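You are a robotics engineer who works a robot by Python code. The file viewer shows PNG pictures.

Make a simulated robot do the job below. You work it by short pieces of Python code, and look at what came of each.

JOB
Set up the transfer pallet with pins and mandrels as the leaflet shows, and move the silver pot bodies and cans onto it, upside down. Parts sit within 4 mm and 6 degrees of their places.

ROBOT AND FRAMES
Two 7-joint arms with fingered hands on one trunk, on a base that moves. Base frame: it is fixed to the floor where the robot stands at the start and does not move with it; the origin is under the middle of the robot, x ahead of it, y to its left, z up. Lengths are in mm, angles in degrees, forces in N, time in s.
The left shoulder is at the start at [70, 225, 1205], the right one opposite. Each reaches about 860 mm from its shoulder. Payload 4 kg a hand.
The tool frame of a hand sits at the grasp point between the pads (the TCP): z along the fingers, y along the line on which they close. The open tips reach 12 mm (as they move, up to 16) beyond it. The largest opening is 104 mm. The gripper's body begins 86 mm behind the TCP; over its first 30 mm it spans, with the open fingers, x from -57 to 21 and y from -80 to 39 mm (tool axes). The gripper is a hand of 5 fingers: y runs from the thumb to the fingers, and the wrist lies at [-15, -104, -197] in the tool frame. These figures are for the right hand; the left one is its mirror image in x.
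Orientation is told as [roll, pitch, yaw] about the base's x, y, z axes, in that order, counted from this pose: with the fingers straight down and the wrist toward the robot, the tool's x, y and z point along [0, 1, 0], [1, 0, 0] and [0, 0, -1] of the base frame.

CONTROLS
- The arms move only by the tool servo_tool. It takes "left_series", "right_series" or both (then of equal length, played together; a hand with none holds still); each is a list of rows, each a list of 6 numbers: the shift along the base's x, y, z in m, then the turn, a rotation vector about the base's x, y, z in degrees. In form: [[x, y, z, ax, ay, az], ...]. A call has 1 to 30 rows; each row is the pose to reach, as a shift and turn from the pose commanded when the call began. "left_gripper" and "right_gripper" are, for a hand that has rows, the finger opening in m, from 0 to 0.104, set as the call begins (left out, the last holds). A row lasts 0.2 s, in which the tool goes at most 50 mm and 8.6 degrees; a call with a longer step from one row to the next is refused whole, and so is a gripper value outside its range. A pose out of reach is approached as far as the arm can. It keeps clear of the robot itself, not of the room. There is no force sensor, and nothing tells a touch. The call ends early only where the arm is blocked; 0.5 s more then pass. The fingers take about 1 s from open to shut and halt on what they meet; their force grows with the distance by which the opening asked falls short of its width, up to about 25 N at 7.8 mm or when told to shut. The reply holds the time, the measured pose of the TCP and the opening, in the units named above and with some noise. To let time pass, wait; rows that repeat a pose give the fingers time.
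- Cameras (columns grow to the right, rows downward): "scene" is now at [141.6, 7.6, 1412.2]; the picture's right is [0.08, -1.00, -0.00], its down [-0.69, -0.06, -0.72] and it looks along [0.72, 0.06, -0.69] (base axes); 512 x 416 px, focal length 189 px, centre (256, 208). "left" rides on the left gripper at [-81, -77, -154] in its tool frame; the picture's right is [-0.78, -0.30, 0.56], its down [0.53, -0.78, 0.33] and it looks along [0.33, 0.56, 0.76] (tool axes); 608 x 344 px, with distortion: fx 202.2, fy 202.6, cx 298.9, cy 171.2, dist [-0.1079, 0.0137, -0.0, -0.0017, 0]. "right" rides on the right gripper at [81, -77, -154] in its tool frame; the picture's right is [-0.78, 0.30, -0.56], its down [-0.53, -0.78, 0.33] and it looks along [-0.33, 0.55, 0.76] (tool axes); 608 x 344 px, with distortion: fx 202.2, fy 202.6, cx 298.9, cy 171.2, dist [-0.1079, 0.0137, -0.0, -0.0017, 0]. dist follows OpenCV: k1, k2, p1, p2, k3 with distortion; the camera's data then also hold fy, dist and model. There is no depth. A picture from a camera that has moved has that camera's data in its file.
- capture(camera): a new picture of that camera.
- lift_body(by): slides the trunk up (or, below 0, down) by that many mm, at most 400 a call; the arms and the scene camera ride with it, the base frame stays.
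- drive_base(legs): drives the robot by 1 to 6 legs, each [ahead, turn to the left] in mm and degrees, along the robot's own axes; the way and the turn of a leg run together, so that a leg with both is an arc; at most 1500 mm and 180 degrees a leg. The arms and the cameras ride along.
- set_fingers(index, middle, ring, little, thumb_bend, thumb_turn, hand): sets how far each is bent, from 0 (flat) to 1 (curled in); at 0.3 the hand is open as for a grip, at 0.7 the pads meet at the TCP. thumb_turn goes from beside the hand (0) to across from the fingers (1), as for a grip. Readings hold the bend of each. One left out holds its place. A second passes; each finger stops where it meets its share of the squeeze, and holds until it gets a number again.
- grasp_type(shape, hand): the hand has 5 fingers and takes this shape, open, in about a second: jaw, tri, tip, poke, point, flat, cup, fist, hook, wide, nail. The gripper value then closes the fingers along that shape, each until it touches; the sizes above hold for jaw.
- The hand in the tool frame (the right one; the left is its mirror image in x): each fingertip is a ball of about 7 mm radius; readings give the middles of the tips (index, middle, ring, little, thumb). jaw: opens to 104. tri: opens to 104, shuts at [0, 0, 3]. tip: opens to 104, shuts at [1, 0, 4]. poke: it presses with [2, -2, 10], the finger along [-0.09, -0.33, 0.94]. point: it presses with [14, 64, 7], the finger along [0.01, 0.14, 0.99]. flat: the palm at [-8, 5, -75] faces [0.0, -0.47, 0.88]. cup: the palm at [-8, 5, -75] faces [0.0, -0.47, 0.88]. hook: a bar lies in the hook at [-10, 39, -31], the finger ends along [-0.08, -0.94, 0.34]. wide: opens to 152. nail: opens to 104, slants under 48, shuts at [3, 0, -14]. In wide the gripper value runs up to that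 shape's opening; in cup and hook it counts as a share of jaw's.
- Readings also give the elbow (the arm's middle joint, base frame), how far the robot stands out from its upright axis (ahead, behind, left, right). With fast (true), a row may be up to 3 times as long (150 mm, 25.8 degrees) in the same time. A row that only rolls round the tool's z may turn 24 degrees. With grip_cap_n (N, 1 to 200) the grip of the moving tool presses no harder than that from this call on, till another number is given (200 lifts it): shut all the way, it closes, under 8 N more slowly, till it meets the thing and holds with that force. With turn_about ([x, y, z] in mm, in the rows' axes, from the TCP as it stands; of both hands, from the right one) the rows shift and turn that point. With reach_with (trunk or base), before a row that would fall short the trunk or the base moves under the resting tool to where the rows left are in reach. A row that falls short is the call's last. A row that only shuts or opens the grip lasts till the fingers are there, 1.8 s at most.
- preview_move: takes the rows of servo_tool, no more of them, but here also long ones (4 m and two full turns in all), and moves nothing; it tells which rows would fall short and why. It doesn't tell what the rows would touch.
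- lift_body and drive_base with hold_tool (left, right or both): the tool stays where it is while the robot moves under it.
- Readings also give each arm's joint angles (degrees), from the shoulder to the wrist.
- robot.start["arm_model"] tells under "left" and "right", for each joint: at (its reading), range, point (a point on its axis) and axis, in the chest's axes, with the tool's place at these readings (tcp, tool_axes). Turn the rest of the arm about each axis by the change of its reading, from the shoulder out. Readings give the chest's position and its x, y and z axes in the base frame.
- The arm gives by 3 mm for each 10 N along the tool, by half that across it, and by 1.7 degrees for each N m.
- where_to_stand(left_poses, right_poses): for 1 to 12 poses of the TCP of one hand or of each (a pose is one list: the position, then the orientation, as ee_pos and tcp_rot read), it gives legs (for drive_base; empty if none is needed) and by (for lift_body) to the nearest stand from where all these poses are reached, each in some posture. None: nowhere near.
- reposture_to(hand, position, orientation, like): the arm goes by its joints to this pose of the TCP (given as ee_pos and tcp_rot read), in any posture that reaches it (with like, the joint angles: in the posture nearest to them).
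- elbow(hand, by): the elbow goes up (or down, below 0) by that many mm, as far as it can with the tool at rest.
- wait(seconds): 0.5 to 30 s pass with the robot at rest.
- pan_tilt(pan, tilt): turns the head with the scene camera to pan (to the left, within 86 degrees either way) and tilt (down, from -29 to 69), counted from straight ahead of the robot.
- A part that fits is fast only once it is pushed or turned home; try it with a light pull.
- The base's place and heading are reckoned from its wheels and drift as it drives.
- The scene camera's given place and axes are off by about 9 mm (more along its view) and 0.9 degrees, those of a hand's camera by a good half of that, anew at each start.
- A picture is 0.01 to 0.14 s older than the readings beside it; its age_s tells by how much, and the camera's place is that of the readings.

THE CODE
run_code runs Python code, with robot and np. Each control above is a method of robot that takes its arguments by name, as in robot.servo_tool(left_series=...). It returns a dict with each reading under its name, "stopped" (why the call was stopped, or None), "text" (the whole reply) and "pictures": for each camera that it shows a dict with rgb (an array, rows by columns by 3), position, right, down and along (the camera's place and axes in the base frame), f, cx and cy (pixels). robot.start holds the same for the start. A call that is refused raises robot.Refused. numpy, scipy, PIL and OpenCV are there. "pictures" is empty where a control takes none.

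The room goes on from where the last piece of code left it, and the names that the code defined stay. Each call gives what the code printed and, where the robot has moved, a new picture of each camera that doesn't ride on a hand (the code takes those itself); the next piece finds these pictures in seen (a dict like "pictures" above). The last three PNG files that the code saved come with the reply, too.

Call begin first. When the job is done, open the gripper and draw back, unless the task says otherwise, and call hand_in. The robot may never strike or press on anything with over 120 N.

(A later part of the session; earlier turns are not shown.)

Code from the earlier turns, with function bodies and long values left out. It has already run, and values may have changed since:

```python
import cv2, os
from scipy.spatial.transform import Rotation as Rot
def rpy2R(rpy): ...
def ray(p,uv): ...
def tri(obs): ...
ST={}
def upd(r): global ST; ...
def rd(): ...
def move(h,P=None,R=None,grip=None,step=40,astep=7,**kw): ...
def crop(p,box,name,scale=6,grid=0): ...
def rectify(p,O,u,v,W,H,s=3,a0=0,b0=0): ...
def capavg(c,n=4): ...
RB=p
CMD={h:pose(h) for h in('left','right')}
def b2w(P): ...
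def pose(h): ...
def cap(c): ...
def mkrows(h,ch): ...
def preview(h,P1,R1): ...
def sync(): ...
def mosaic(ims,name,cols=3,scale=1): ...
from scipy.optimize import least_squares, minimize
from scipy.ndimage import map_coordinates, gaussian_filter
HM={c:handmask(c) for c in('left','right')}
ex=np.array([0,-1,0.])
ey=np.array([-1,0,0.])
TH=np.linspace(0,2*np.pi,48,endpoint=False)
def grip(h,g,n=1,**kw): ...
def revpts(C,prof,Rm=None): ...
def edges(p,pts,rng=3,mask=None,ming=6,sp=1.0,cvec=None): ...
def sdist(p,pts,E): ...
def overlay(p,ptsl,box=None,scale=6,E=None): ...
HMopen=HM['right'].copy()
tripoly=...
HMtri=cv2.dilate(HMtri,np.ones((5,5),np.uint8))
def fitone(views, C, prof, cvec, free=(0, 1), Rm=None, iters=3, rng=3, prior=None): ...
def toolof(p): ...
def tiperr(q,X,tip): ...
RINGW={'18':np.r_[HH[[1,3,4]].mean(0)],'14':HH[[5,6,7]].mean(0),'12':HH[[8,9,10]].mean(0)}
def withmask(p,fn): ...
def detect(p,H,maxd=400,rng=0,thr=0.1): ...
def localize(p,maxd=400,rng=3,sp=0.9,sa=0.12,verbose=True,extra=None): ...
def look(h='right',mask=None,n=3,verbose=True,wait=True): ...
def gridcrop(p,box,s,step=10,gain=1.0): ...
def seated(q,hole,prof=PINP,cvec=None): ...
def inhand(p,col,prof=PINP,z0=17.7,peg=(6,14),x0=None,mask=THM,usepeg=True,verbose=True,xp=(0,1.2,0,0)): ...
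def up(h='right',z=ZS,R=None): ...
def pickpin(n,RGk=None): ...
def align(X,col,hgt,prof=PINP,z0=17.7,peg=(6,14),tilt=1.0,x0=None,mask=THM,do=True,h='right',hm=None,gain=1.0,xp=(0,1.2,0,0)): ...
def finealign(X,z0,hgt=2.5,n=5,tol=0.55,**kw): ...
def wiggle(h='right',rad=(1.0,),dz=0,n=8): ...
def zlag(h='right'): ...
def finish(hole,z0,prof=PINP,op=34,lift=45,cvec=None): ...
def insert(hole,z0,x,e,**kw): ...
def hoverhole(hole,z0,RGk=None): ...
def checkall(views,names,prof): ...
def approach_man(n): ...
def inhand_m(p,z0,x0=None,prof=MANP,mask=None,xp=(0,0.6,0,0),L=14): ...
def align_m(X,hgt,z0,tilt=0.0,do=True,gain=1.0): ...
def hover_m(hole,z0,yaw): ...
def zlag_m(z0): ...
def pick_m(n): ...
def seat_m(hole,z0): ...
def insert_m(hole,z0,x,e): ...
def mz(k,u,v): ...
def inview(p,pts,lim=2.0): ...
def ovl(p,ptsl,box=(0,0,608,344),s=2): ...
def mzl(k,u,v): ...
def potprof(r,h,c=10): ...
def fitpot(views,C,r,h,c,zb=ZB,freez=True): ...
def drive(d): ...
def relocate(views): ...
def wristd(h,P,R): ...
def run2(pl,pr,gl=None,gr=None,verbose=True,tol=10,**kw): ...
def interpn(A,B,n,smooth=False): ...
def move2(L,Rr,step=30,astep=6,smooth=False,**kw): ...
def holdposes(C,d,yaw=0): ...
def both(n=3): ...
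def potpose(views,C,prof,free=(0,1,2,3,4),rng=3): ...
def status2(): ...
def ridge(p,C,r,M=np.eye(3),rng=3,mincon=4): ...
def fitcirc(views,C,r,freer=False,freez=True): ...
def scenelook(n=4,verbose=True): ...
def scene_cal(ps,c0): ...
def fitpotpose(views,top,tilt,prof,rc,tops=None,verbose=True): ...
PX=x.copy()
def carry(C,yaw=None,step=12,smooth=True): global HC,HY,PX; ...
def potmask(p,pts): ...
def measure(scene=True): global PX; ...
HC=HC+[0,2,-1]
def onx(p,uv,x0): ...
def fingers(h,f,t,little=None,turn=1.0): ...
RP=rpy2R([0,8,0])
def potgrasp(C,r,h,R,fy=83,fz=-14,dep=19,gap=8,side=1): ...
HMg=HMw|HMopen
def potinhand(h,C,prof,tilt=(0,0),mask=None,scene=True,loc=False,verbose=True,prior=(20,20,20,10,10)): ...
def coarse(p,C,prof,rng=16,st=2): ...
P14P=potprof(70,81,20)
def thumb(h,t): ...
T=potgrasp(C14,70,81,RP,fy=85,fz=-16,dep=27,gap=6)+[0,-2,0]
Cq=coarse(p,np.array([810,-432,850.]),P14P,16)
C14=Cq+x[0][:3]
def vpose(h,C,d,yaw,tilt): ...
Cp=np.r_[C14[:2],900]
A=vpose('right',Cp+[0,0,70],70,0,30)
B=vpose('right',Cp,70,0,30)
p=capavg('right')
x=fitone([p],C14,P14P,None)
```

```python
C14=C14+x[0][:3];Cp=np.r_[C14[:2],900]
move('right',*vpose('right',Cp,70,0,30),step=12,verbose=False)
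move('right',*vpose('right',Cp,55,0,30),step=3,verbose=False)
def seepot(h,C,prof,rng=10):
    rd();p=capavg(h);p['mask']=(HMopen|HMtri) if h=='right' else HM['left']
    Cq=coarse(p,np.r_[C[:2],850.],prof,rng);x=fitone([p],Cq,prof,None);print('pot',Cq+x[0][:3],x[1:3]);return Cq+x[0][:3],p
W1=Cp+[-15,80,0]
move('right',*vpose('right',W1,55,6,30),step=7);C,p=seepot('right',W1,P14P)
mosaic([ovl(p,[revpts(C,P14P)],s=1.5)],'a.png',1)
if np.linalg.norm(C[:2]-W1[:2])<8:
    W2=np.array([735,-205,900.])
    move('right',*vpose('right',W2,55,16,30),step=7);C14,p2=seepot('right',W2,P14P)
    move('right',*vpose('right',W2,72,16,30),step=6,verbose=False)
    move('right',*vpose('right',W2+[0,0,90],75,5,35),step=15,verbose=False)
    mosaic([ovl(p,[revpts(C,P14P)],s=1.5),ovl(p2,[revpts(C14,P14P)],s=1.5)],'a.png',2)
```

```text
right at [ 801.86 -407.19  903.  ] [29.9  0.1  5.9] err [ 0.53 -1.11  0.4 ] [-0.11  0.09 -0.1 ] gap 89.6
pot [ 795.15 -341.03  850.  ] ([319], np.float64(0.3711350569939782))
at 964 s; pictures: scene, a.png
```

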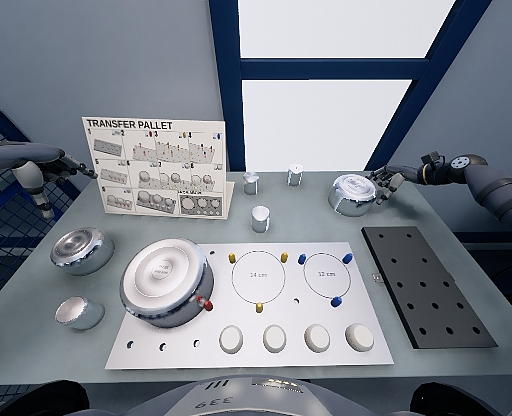

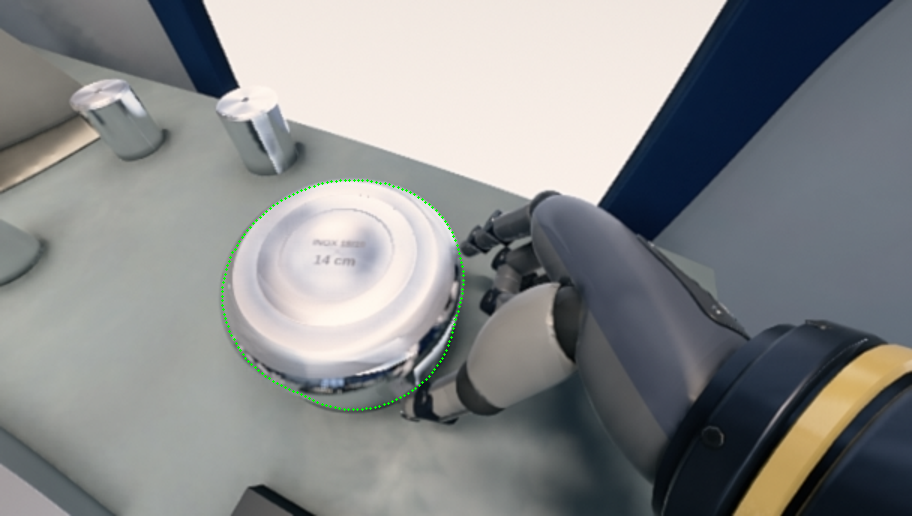

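```python
print(ST['right_fingertips'])
W2=np.array([735,-215,900.])
move('right',*vpose('right',W2,55,16,30),step=7);C14,p2=seepot('right',W2+[-2,8,0],P14P);print(ST['right_fingertips'])
P,R=toolof(p2);print([np.round(np.linalg.norm((P+R@np.array(ST['right_fingertips'][k])-C14)[:2]),1) for k in(0,4)])
move('right',*vpose('right',W2,70,16,30),step=6,verbose=False)
move('right',*vpose('right',W2+[0,0,90],75,5,35),step=15,verbose=False)
mosaic([ovl(p2,[revpts(C14,P14P)],s=2)],'a.png',1)
```

```text
[[1.0, 51.4, 4.0], [-8.7, -4.2, -47.7], [-25.2, -7.1, -56.2], [-36.0, -7.8, -61.7], [0.6, -52.8, 2.9]]
right at [ 751.18 -270.43  902.6 ] [29.9  0.1 16. ] err [ 0.61 -1.12  0.  ] [-0.12  0.07  0.  ] gap 89.6
pot [ 737.23 -215.06  850.  ] ([269], np.float64(0.3132935799638652))
[[0.0, 51.4, 3.1], [-8.9, -4.0, -47.4], [-25.2, -7.1, -56.2], [-36.0, -7.8, -61.7], [0.6, -52.8, 2.9]]
[np.float64(74.1), np.float64(77.1)]
at 972 s; pictures: scene, a.png
```

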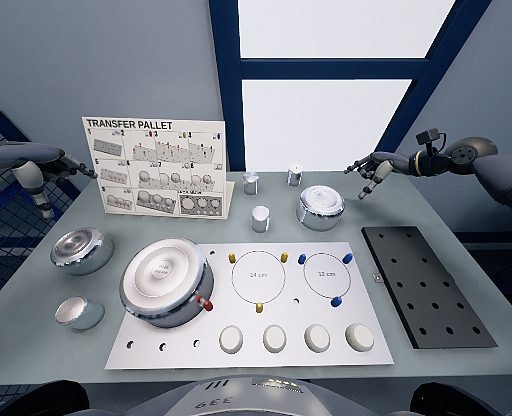

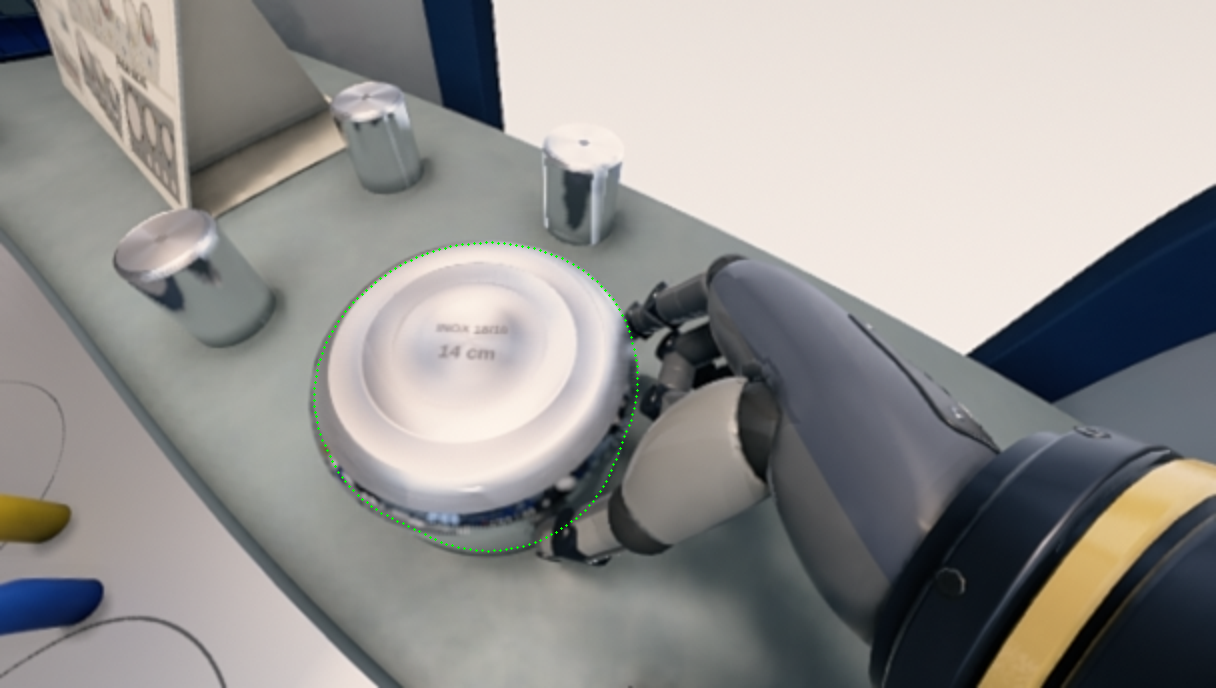

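```python
move('right',[760,-330,1030],[35,0,0],verbose=False)
drive(-125)
r=upd(robot.lift_body(by=50,hold_tool='both'));sync();print(b2w(ST['chest position']),CMD['left'][0],CMD['right'][0])
HT=(20,35)
def holdposes(C,d,yaw=0): return vpose('left',C,d,yaw,HT[0]),vpose('right',C,d,yaw,HT[1])
T14=np.r_[RINGW['14'][:2],870.1]
S14=np.r_[C14[:2],902]
way=[(S14+[0,0,90],72,0),(S14,72,0),(S14,54,0),(S14+[0,0,85],54,0),([600,-110,987],54,-15),(np.r_[T14[:2],985],54,-30),(np.r_[T14[:2],922],54,-30),(np.r_[T14[:2],922],66,-30),(np.r_[T14[:2]+[15,0],1010],70,-25)]
move('left',[560,150,1080],[-20,0,0],verbose=False)
A,B=CMD['left'],CMD['right'];l_=[];r_=[]
for C,d,y in way:
    L,Rr=holdposes(C,d,y);print(wristd('left',*L),wristd('right',*Rr),end=' | ');l_+=interpn(A,L,3);r_+=interpn(B,Rr,3);A,B=L,Rr
print(robot.preview_move(left_series=mkrows('left',l_),right_series=mkrows('right',r_))['text'][:500])
```

```text
None [181.8, -129.1, 15.8] [  59.37   -0.77 1165.9 ]
[  60.89   -0.16 1215.7 ] [ 480.13  379.22 1080.  ] [ 635.48 -330.39 1030.5 ]
579 541 | 593 560 | 602 554 | 589 536 | 443 332 | 372 243 | 385 270 | 389 261 | 374 241 | every row is in reach
left fingertips at the last pose, as now bent (base frame): [[708.0, 48.0, 1011.0], [652.0, 84.0, 1054.0], [651.0, 102.0, 1056.0], [652.0, 115.0, 1059.0], [593.0, 68.0, 1011.0]]
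right fingertips at the last pose, as now bent (base frame): [[679.0, -90.0, 1008.0], [618.0, -117.0, 1045.0], [612.0, -134.0, 1043.0], [609.0, -146.0, 1042.0], [576.0, -73.0, 1009.0]]
at 979 s; pictures: scene
```

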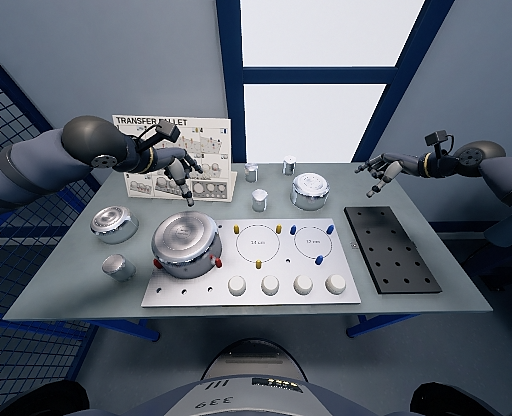

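```python
move2((np.array([610,-30,1060.]),rpy2R([-20,0,0])),(np.array([660,-310,1040.]),rpy2R([35,0,0])),gl=80,gr=80,verbose=False);rd()
RINGOFF={'18'}
HML=HM['left'].copy();t_=np.zeros((344,608),np.uint8);pl_=tripoly.copy();pl_[:,0]=600-pl_[:,0];pl_[pl_[:,0]<3,0]=0;cv2.fillPoly(t_,[pl_.astype(np.int32)],1);HMLtri=cv2.dilate(t_,np.ones((5,5),np.uint8));HMLall=HML|HMLtri
def both(n=3):
    pl=capavg('left',n);pr=capavg('right',n);pl['mask']=HMLall;pr['mask']=HMopen|HMtri;return pl,pr
pl,pr=both();print(relocate([pl,pr]))
move2(*holdposes(S14+[0,0,75],72,0));rd();pl,pr=both()
x,ims=fitpot([pl,pr],C14,70,81,20,freez=False)
for p in(pl,pr):print(fitone([p],C14,P14P,None)[:3])
mosaic([ovl(pl,[revpts(C14,P14P)],(150,60,608,344),2),ovl(pr,[revpts(C14,P14P)],(0,60,458,344),2)],'a.png',2)
```

```text
loc ['x2'] [] [-0.28 -0.5  -0.27 -0.04  0.02  0.  ] res 0.0 0.05
loc ['x2'] [] [-0.28 -0.5  -0.27 -0.04  0.02  0.  ] res 0.0 0.05
nothing seen
nothing seen
[[-0.28 -0.5  -0.27 -0.04  0.02  0.  ]
 [ 0.    0.    0.    0.    0.    0.  ]]
left [ 736.74 -142.98  979.9 ] err [-0.5  -0.95  0.08] [ 0.2 -0.2 -0.1] idx [0.4, 46.4, 4.1] th [-0.9, -48.8, 2.7]
right [ 736.79 -289.32  979.2 ] err [-0.44 -0.55 -0.26] [ 0.  -0.   0.2] idx [0.0, 47.1, 3.2] th [-0.1, -47.3, 2.2]
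[ 739.62 -215.04   71.72   74.72   17.59  850.  ] [189, 134] 0.31
(array([0.86, 0.6 , 0.  , 0.  , 0.  ]), [283], np.float64(0.29130374133362125))
(array([-0.19, -3.02,  0.  ,  0.  ,  0.  ]), [199], np.float64(0.4021876870554024))
at 985 s; pictures: scene, a.png
```

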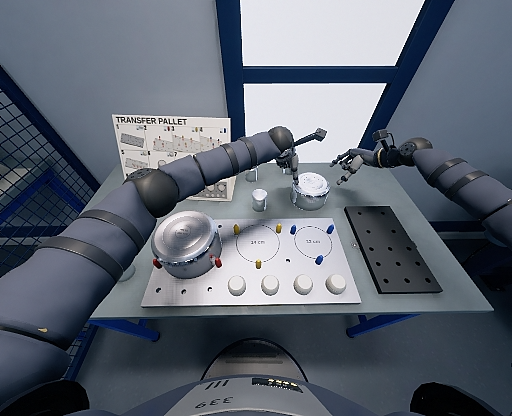

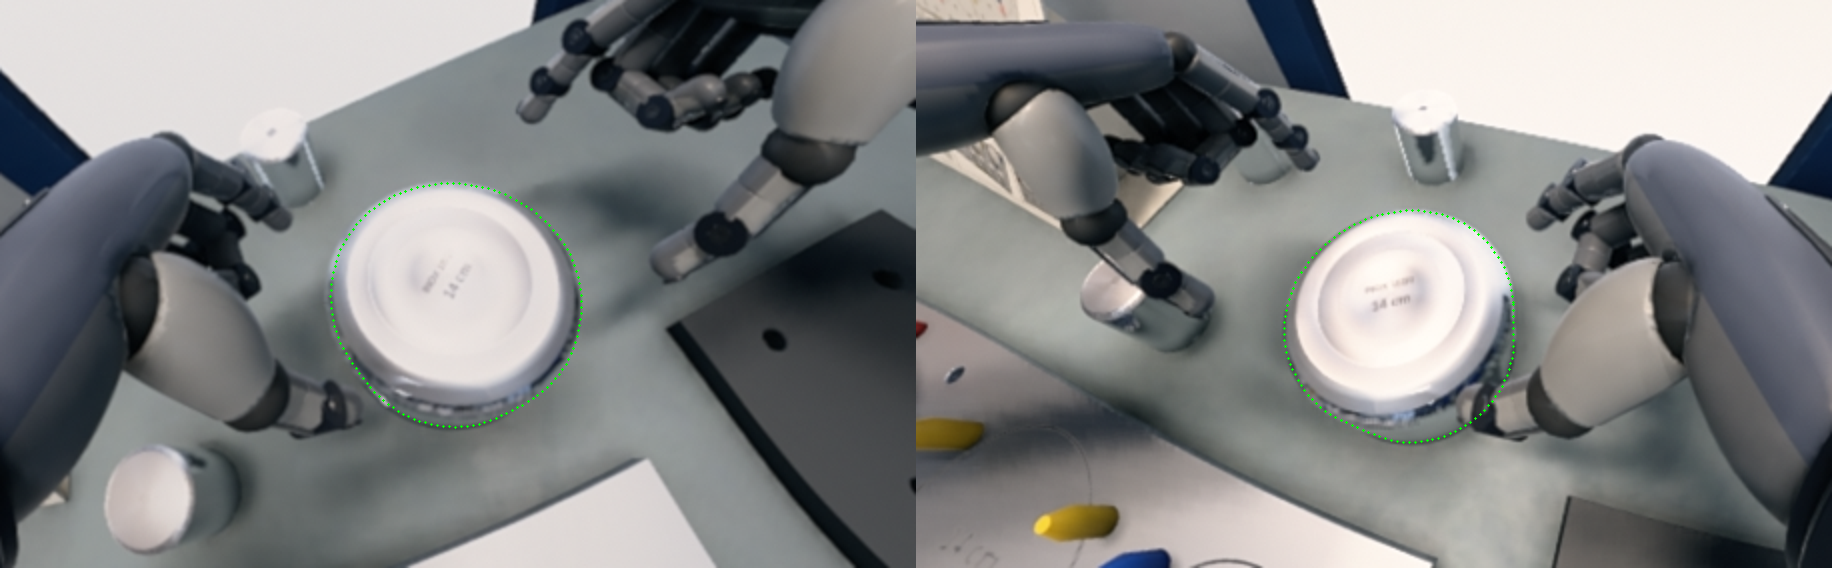

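```python
print(tri([(pl,(373.5,199.5)),(pr,(237.5,208))]))
S14=np.array([737.6,-215.8,900])
move2(*holdposes(S14,70,0),step=10,verbose=False);rd()
pl0,pr0=both();ps0=scenelook(3)
x,ims=fitpot([pl0,pr0],C14,70,80,20,freez=False)
move2(*holdposes(S14,61,0),step=2,verbose=False)
for d in(58,55.5):
    move2(*holdposes(S14,d,0),step=1.5,verbose=False,tol=14);robot.wait(seconds=1);rd();print(d,end=' ');status2()
pl,pr=both()
mosaic(ims+[crop(pl,(200,100,560,344),None,1.6),crop(pr,(40,100,400,344),None,1.6)],'a.png',2)
```

```text
(array([ 737.67, -213.61,  925.83]), [0.1, 0.1])
[ 738.51 -214.16   71.79   81.05   23.57  850.  ] [263, 225] 0.24
58 lag [ 1.18 -0.29  0.88] [-1.2  -3.82 -0.56] [[1.1, 42.6, 3.6], [2.2, -46.9, 2.9], [-0.7, 43.9, 4.2], [-0.6, -45.4, 2.7]]
55.5 lag [1.1  1.19 0.18] [-0.88 -4.44 -2.36] [[1.1, 44.6, 4.3], [2.5, -46.7, 3.1], [-1.4, 46.3, 3.3], [-1.4, -48.3, 3.2]]
at 994 s; pictures: scene, a.png
```

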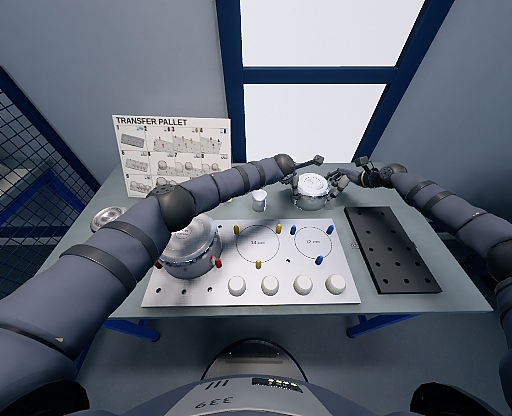

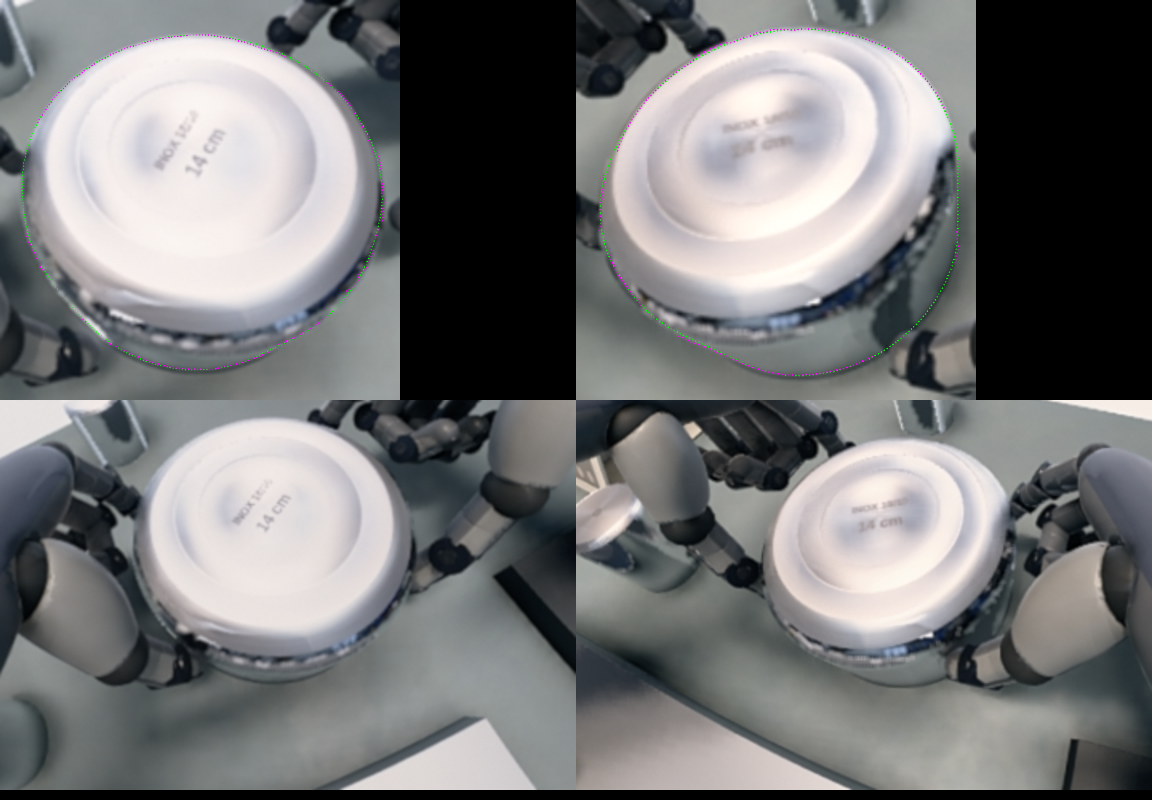

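```python
P14P=potprof(71,80.5,22.5);PROF=P14P;TGT=T14
def fitheld(views,base,tilt,prof,verbose=True):
    x=np.r_[base,tilt].astype(float);x0=x.copy();h=prof[-1][1]
    Mof=lambda x:Rot.from_rotvec([x[3],x[4],0],degrees=True).as_matrix()
    pts=lambda x:revpts(x[:3],prof,Mof(x))
    for it in range(5):
        Es=[edges(p,pts(x),(4 if it<1 else 2.5 if it<3 else 1.5)*(1 if p['cam']!='scene' else .6),p.get('mask'),ming=5,sp=1.5) for p in views]
        def f(x):
            r=np.concatenate([sdist(p,pts(x),E)/0.5 for p,E in zip(views,Es) if len(E)])
            return np.r_[np.sign(r)*np.sqrt(np.log1p(r**2)),(x-x0)/[4,4,4,2,2]]
        s=least_squares(f,x);x=s.x
    top=x[:3]+Mof(x)[:,2]*h
    if verbose:print('base',x[:3],'tilt',x[3:],'top',top,[len(E) for E in Es],round(np.median(np.abs(s.fun)),2))
    return x,top,[cv2.resize(overlay(p,[pts(x)],E=E,scale=4 if p['cam']!='scene' else 8),(620,620)) for p,E in zip(views,Es)]
def measure(scene=True,loc=False):
    global PX
    rd();status2();vs=[]
    for p in both():
        if loc:
            m=p['mask'];p['mask']=potmask(p,revpts(PX[:3],PROF));p,d=localize(p,sp=1.2,sa=0.15);p['mask']=m
        vs.append(p)
    if scene:vs.append(scenelook(3))
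    PX,top,ims=fitheld(vs,PX[:3],PX[3:],PROF);print('  top-hold',top-HC,' base err',PX[:3]-TGT,' top err',top[:2]-TGT[:2]);return top,ims,vs
fitheld([pl0,pr0,ps0],[738,-214.5,850],[0,0],PROF)
HC=S14.copy();HY=0;HD=54;PX=np.array([738,-215,850,0,0.])
move2(*holdposes(HC,HD,0),step=1.5,verbose=False,tol=14);robot.wait(seconds=1.5)
top,ims,vs=measure()
carry(HC+[0,0,15],step=3);PX[2]-=3;robot.wait(seconds=1);top,ims,vs=measure()
mosaic(ims,'a.png',3)
```

```text
base [ 737.5  -214.34  851.09] tilt [-1.33  2.3 ] top [ 740.73 -212.47  931.51] [263, 234, 56] 0.55
lag [2.3  2.14 0.58] [-0.11 -3.97 -0.66] [[1.1, 44.6, 4.3], [2.7, -47.6, 3.1], [-1.4, 46.3, 3.3], [-2.4, -50.5, 2.3]]
base [ 737.6  -217.68  851.64] tilt [-2.77  1.9 ] top [ 740.28 -213.79  932.  ] [231, 190, 52] 0.49
  top-hold [ 2.68  2.01 32.  ]  base err [ 222.56 -206.17  -18.46]  top err [ 225.24 -202.28]
lag [ 1.75  0.95 -2.32] [ 0.05 -3.39 -3.86] [[1.1, 45.2, 4.0], [2.7, -47.6, 3.1], [-1.1, 47.0, 3.5], [-2.2, -50.8, 3.2]]
base [ 737.   -217.47  859.87] tilt [-1.39  3.18] top [ 741.46 -215.52  940.22] [105, 79, 32] 0.49
  top-hold [ 3.86  0.28 25.22]  base err [ 221.96 -205.96  -10.23]  top err [ 226.42 -204.01]
at 1000 s; pictures: scene, a.png
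```

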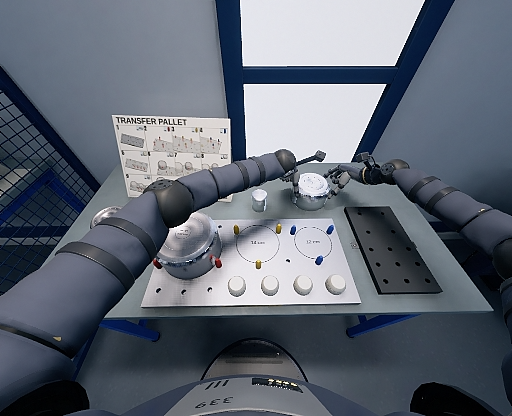

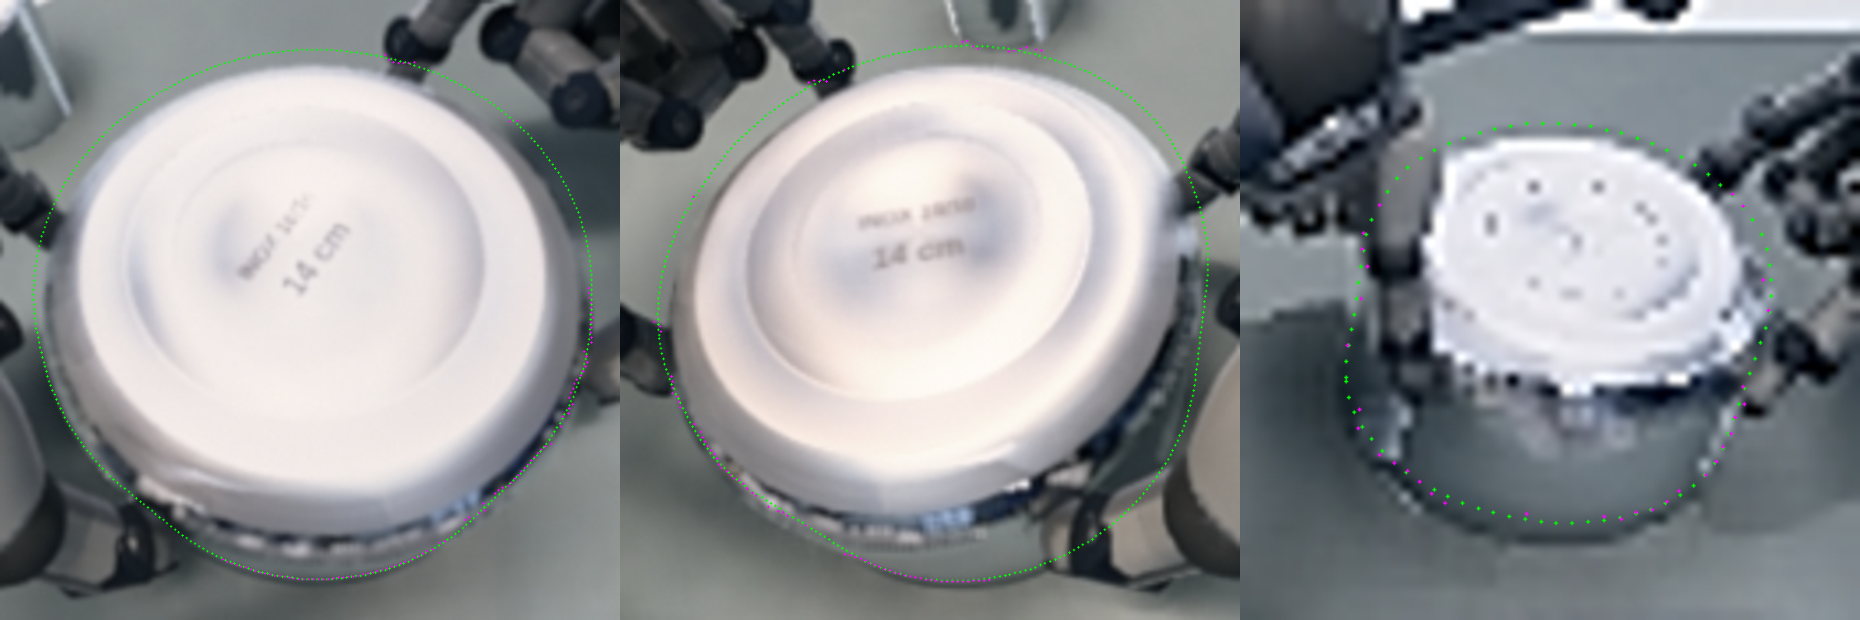

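```python
PX=np.array([737,-216.5,853,-1.5,2.]);top,ims,vs=measure();top,ims,vs=measure()
carry(HC+[0,0,10],step=3);robot.wait(seconds=1);top,ims2,vs=measure()
mosaic(ims+ims2,'a.png',3)
```

```text
lag [ 1.75  0.95 -2.32] [ 0.05 -3.39 -3.86] [[1.1, 45.2, 4.0], [2.7, -47.6, 3.1], [-1.1, 47.0, 3.5], [-2.2, -50.8, 3.2]]
base [ 737.42 -217.96  852.27] tilt [-2.82  1.9 ] top [ 740.09 -214.    932.63] [219, 163, 48] 0.54
  top-hold [ 2.49  1.8  17.63]  base err [ 222.37 -206.45  -17.83]  top err [ 225.05 -202.49]
lag [ 1.75  0.95 -2.32] [ 0.05 -3.39 -3.86] [[1.1, 45.2, 4.0], [2.7, -47.6, 3.1], [-1.1, 47.0, 3.5], [-2.2, -50.8, 3.2]]
base [ 737.41 -218.    852.26] tilt [-2.89  1.91] top [ 740.09 -213.94  932.61] [219, 162, 48] 0.57
  top-hold [ 2.49  1.86 17.61]  base err [ 222.36 -206.49  -17.84]  top err [ 225.04 -202.43]
lag [ 0.83  1.   -0.02] [ 0.79 -2.98 -1.96] [[0.0, 43.5, 3.8], [-0.1, -47.6, 2.8], [-0.4, 45.7, 3.6], [0.5, -49.1, 3.4]]
base [ 737.44 -217.42  856.8 ] tilt [-0.53  3.01] top [ 741.67 -216.68  937.18] [105, 79, 44] 0.53
  top-hold [ 4.07 -0.88 12.18]  base err [ 222.4  -205.91  -13.3 ]  top err [ 226.62 -205.17]
at 1004 s; pictures: scene, a.png
```

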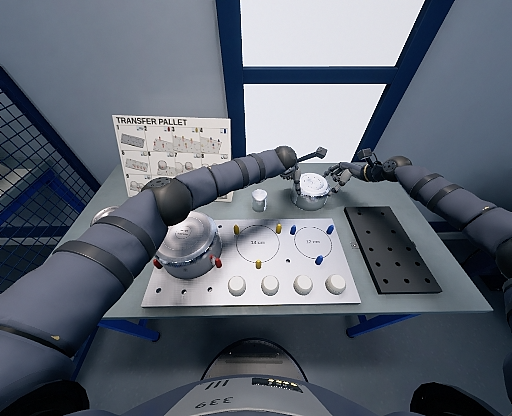

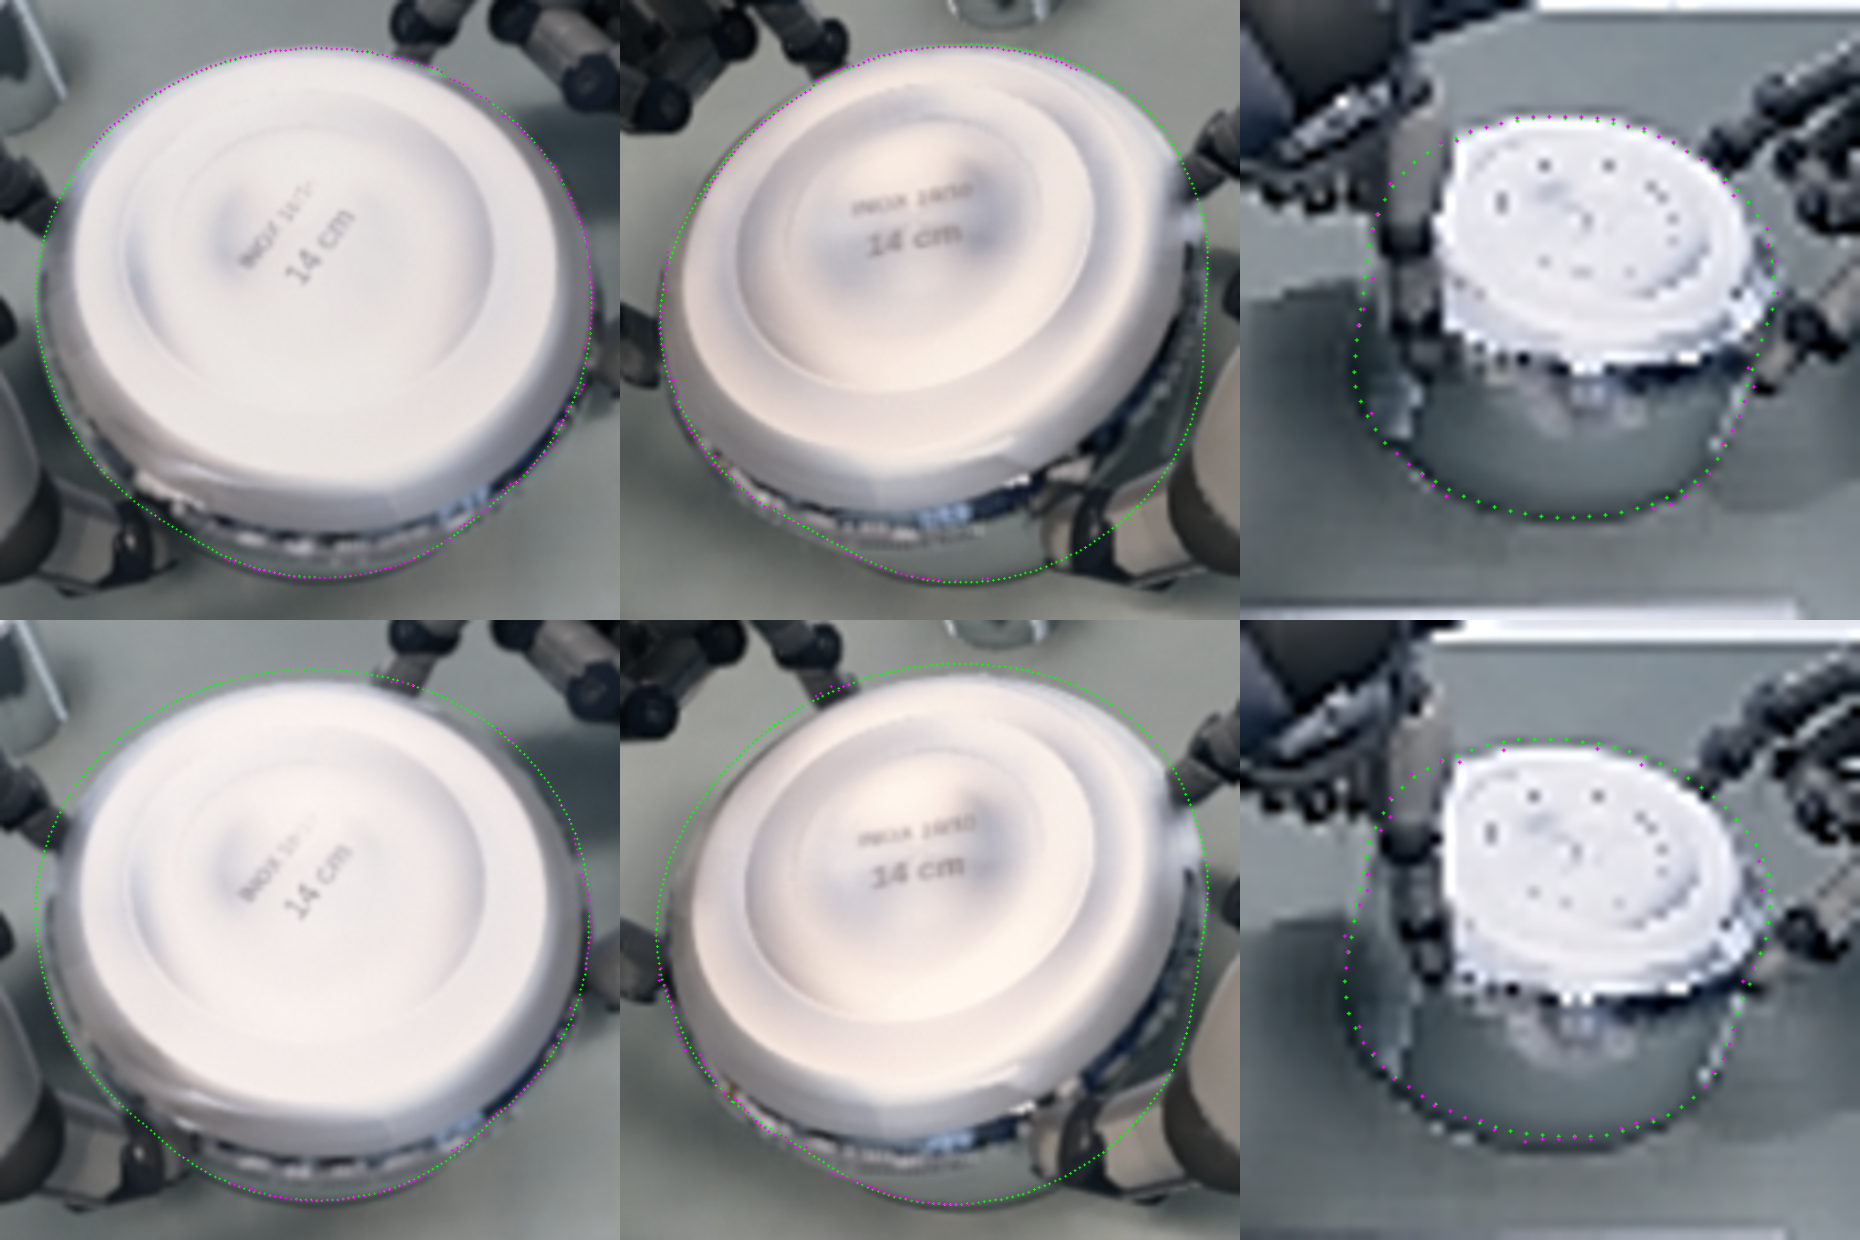

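```python
move2(*holdposes(HC,70,0),step=3,verbose=False,tol=14);robot.wait(seconds=1);rd();status2()
PX=np.array([737.5,-216.5,851,-1.5,2.]);top,ims,vs=measure()
S14=np.r_[(PX[:2]+top[:2])/2-[1.3,1.0],896];print(S14)
move2(*holdposes(S14,70,0),step=6,verbose=False);rd();status2()
move2(*holdposes(S14,60,0),step=2,verbose=False)
for d in(56,53,51,49.5):
    move2(*holdposes(S14,d,0),step=1.5,verbose=False,tol=14);robot.wait(seconds=1);rd();print(d,end=' ');status2();HD=d
    if (pose('left')[0]-CMD['left'][0])[1]-(pose('right')[0]-CMD['right'][0])[1]>10:break
HC=S14.copy();top,ims,vs=measure();mosaic(ims,'a.png',3)
```

```text
lag [ 2.03 -0.48 -0.22] [ 0.17 -2.39 -2.16] [[-0.4, 46.6, 4.4], [-0.4, -48.0, 3.2], [-0.4, 45.7, 3.6], [0.1, -47.6, 2.3]]
lag [ 2.06 -0.38 -0.22] [ 0.17 -2.39 -2.16] [[-0.4, 46.6, 4.4], [-0.4, -48.0, 3.2], [-0.4, 45.7, 3.6], [0.1, -47.6, 2.3]]
base [ 738.39 -217.53  850.81] tilt [-1.71  1.29] top [ 740.2  -215.14  931.25] [240, 196, 60] 0.41
  top-hold [2.6  0.66 6.25]  base err [ 223.35 -206.02  -19.29]  top err [ 225.16 -203.63]
[ 738.   -217.33  896.  ]
lag [ 1.87 -1.4   0.68] [-1.36 -2.3  -1.46] [[-0.4, 46.6, 4.4], [-0.4, -48.0, 3.2], [-0.4, 45.7, 3.6], [0.1, -47.6, 2.3]]
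56 lag [ 2.11  1.31 -0.52] [-1.52 -4.   -1.16] [[-0.4, 46.6, 4.4], [1.2, -48.9, 2.6], [0.1, 48.5, 3.3], [0.2, -47.5, 2.9]]
53 lag [ 2.02  4.02 -0.12] [ 0.06 -6.2  -0.66] [[-0.4, 46.6, 4.4], [0.6, -47.2, 2.4], [0.3, 46.9, 4.3], [-0.2, -47.9, 3.1]]
lag [ 2.24  4.06 -0.02] [-1.18 -5.43 -1.96] [[-0.4, 46.6, 4.4], [0.6, -47.2, 2.4], [0.3, 46.9, 4.3], [-0.2, -47.9, 3.1]]
base [ 738.65 -218.47  852.87] tilt [-2.25  2.54] top [ 742.21 -215.31  933.23] [213, 188, 50] 0.52
  top-hold [ 4.21  2.03 37.23]  base err [ 223.61 -206.96  -17.23]  top err [ 227.17 -203.8 ]
at 1017 s; pictures: scene, a.png
```

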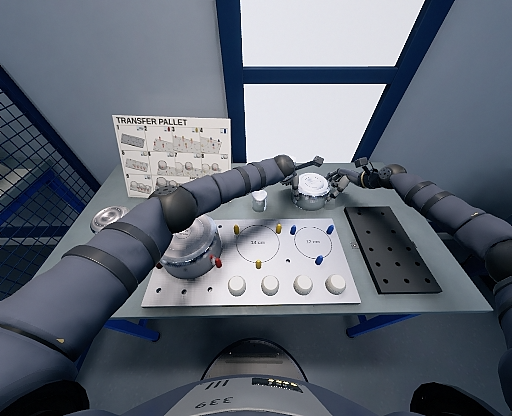

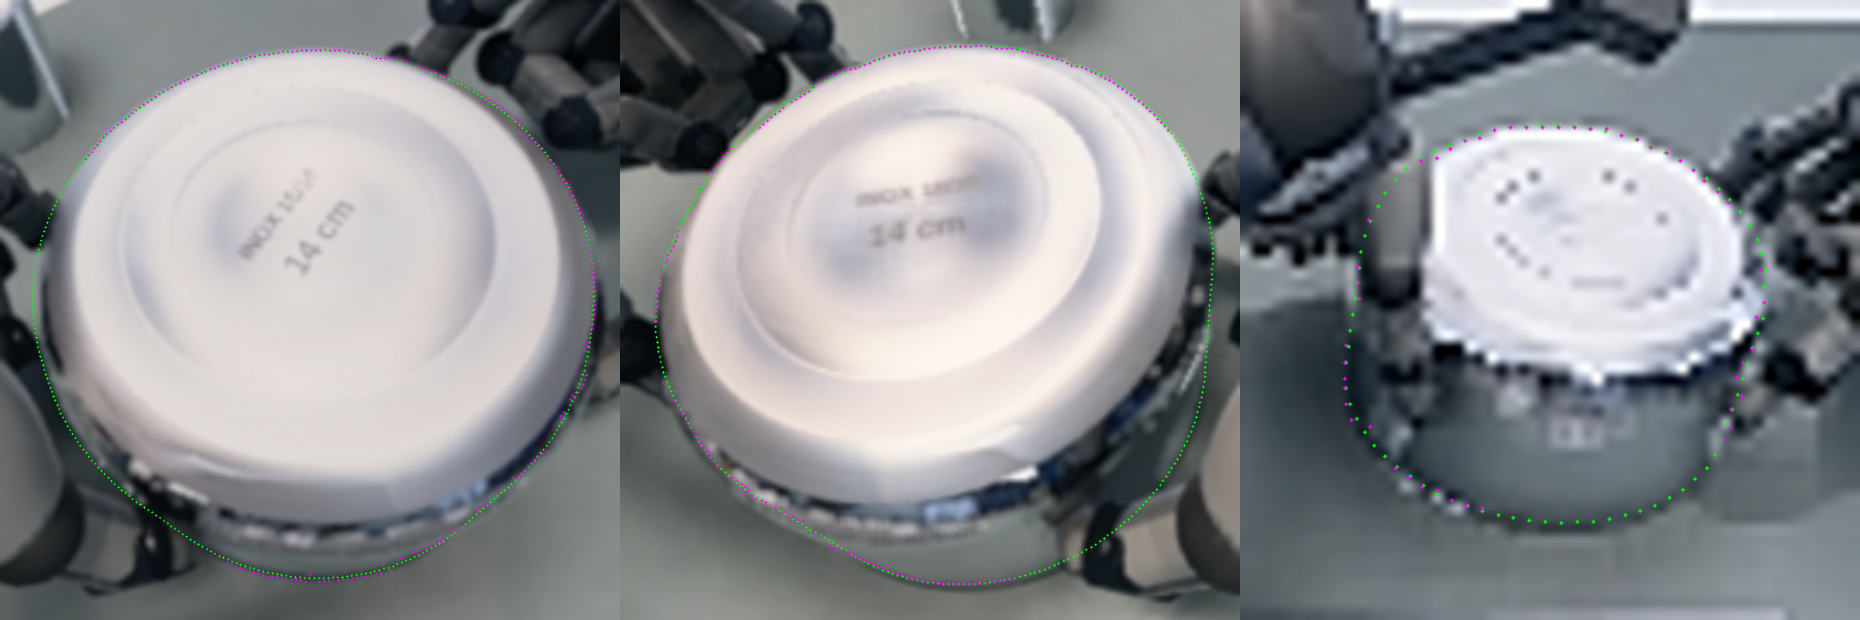

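```python
HD=51.3
move2(*holdposes(HC,HD,0),step=1.5,verbose=False,tol=14);robot.wait(seconds=1);rd();status2()
carry(HC+[0,0,10],step=2.5);PX[2]-=8;robot.wait(seconds=0.5);top,ims,vs=measure()
carry(HC+[0,0,8],step=2.5);PX[2]-=3;robot.wait(seconds=1);top,ims2,vs=measure()
mosaic(ims+ims2,'a.png',3)
```

```text
lag [ 2.44  4.98 -0.02] [-1.08 -7.16 -2.06] [[0.6, 47.2, 4.3], [0.6, -47.2, 2.4], [0.5, 48.0, 3.3], [0.7, -48.1, 3.1]]
lag [ 2.61  6.69 -2.22] [-0.33 -7.06 -3.26] [[0.0, 46.4, 4.7], [0.3, -48.7, 3.0], [0.1, 47.4, 4.2], [0.7, -48.1, 3.1]]
base [ 738.77 -218.16  860.99] tilt [-3.26  4.79] top [ 745.49 -213.59  941.08] [230, 169, 49] 0.49
  top-hold [ 7.5   3.74 35.08]  base err [ 223.73 -206.65   -9.11]  top err [ 230.45 -202.08]
lag [ 3.73  5.86 -3.62] [ 0.59 -7.84 -2.36] [[0.0, 46.4, 4.7], [0.3, -48.7, 3.0], [-0.7, 46.6, 4.2], [0.7, -48.1, 3.1]]
base [ 737.95 -217.33  869.05] tilt [-2.17  8.61] top [ 750.01 -214.3   948.59] [236, 147, 49] 0.67
  top-hold [12.01  3.03 34.59]  base err [ 222.91 -205.82   -1.05]  top err [ 234.96 -202.79]
at 1025 s; pictures: scene, a.png
```

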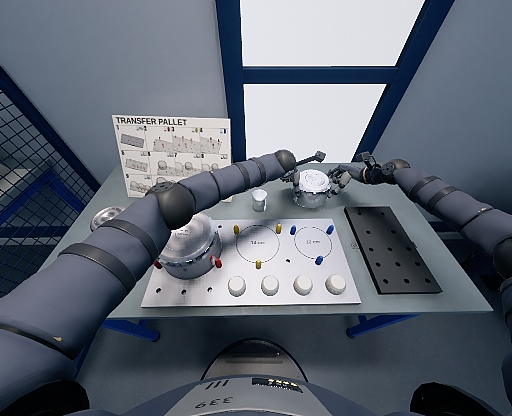

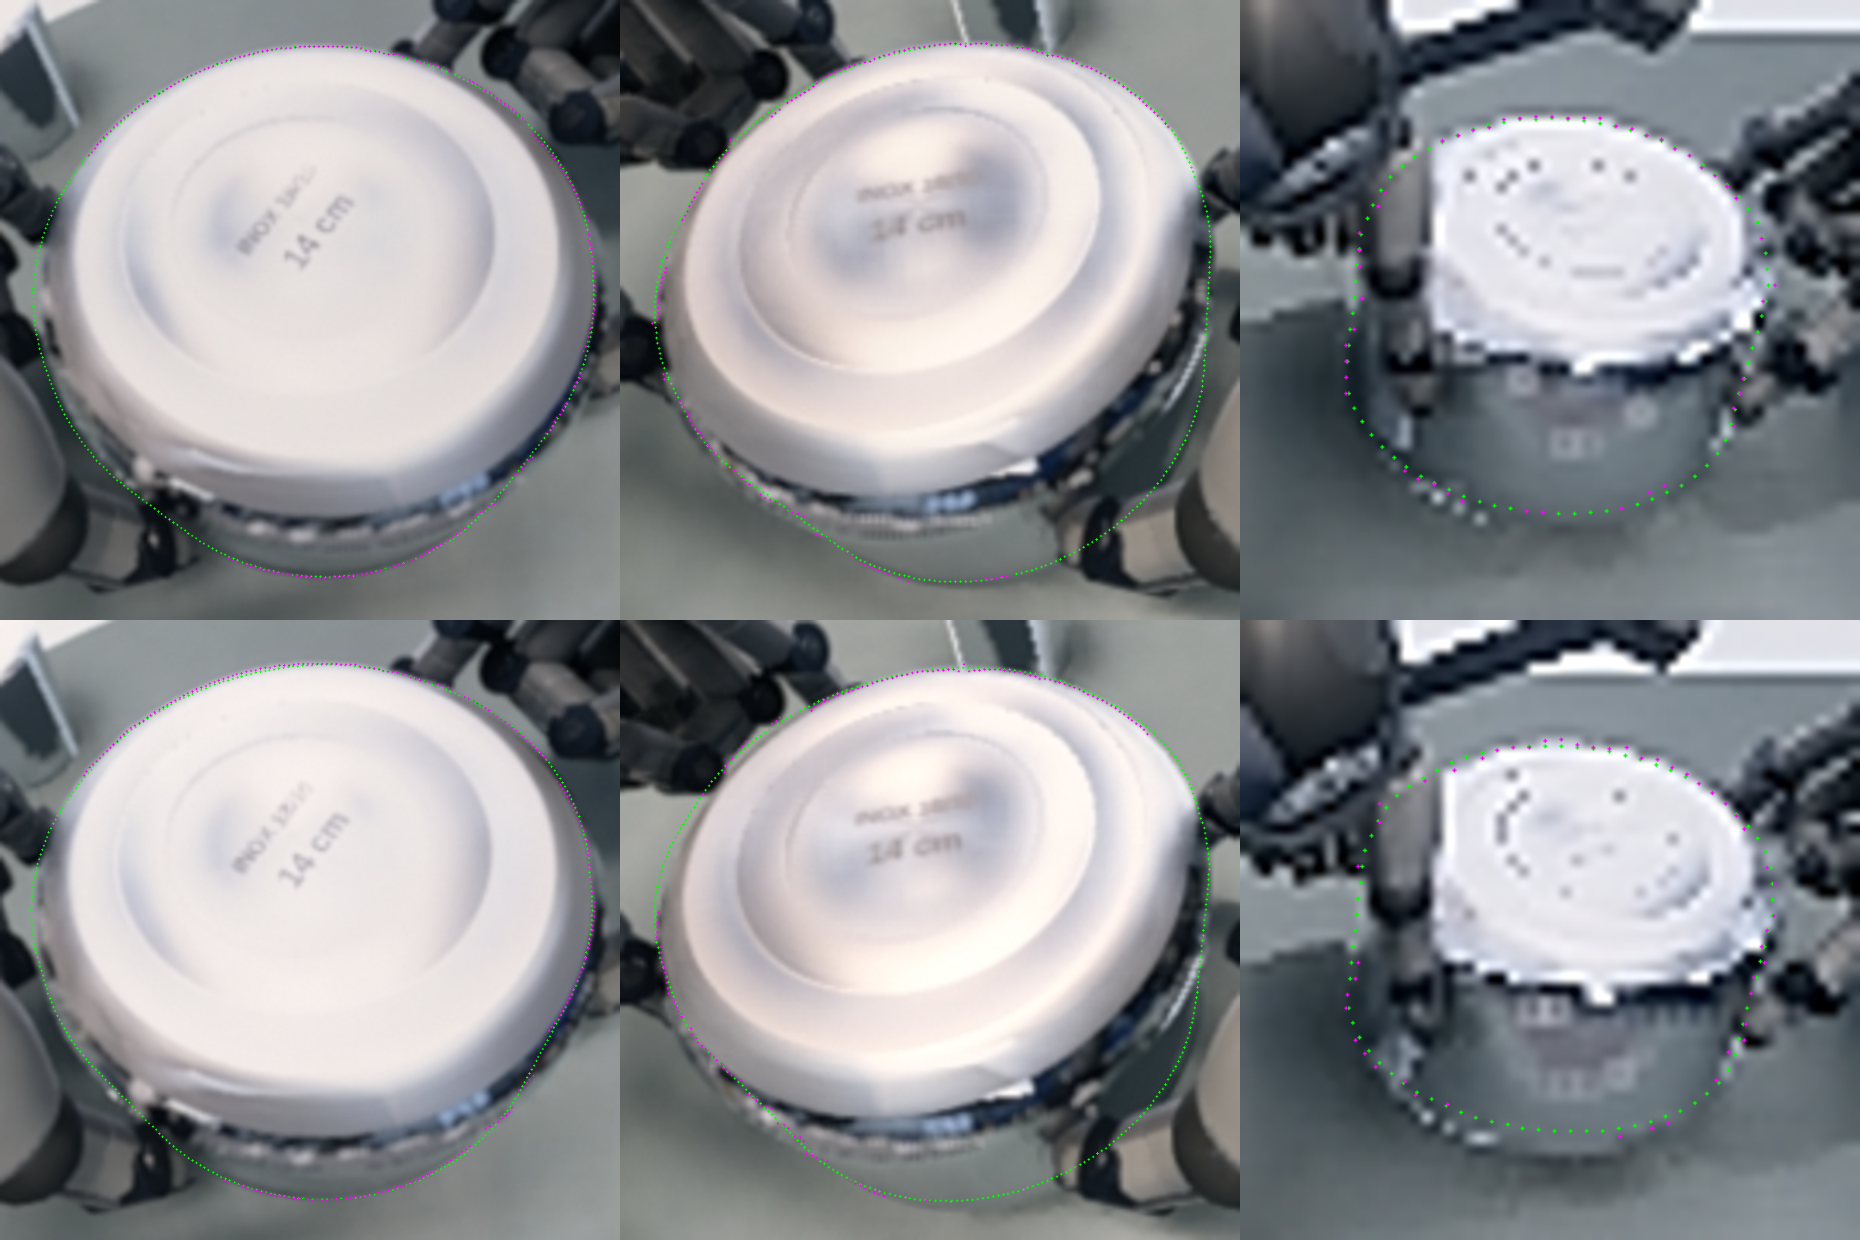

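```python
def topview(p,C,half=80,s=4,M=np.eye(3)): return rectify(p,np.array(C,float),M@ex,M@ey,2*half,2*half,s,-half,-half)
def enh(im):
    g=im.astype(float).mean(2);g=g-gaussian_filter(g,12);return np.repeat(np.clip(128+g*7,0,255).astype(np.uint8)[...,None],3,2)
def marks(im,rs,half=80,s=4):
    im=im.copy()
    for r in rs:
        for t in TH[::2]:cv2.circle(im,(int(half*s+r*s*np.cos(t)),int(half*s+r*s*np.sin(t))),1,(0,255,0),-1)
    return im
mosaic([marks(enh(topview(p,[738.3,-214.3,930])),(30,40,50,60)) for p in(pl0,pr0)]+[marks(enh(topview(p,[741,-214.5,944])),(30,40,50,60)) for p in vs[:2]],'a.png',2)
```

```text
at 1025 s; pictures: a.png
```

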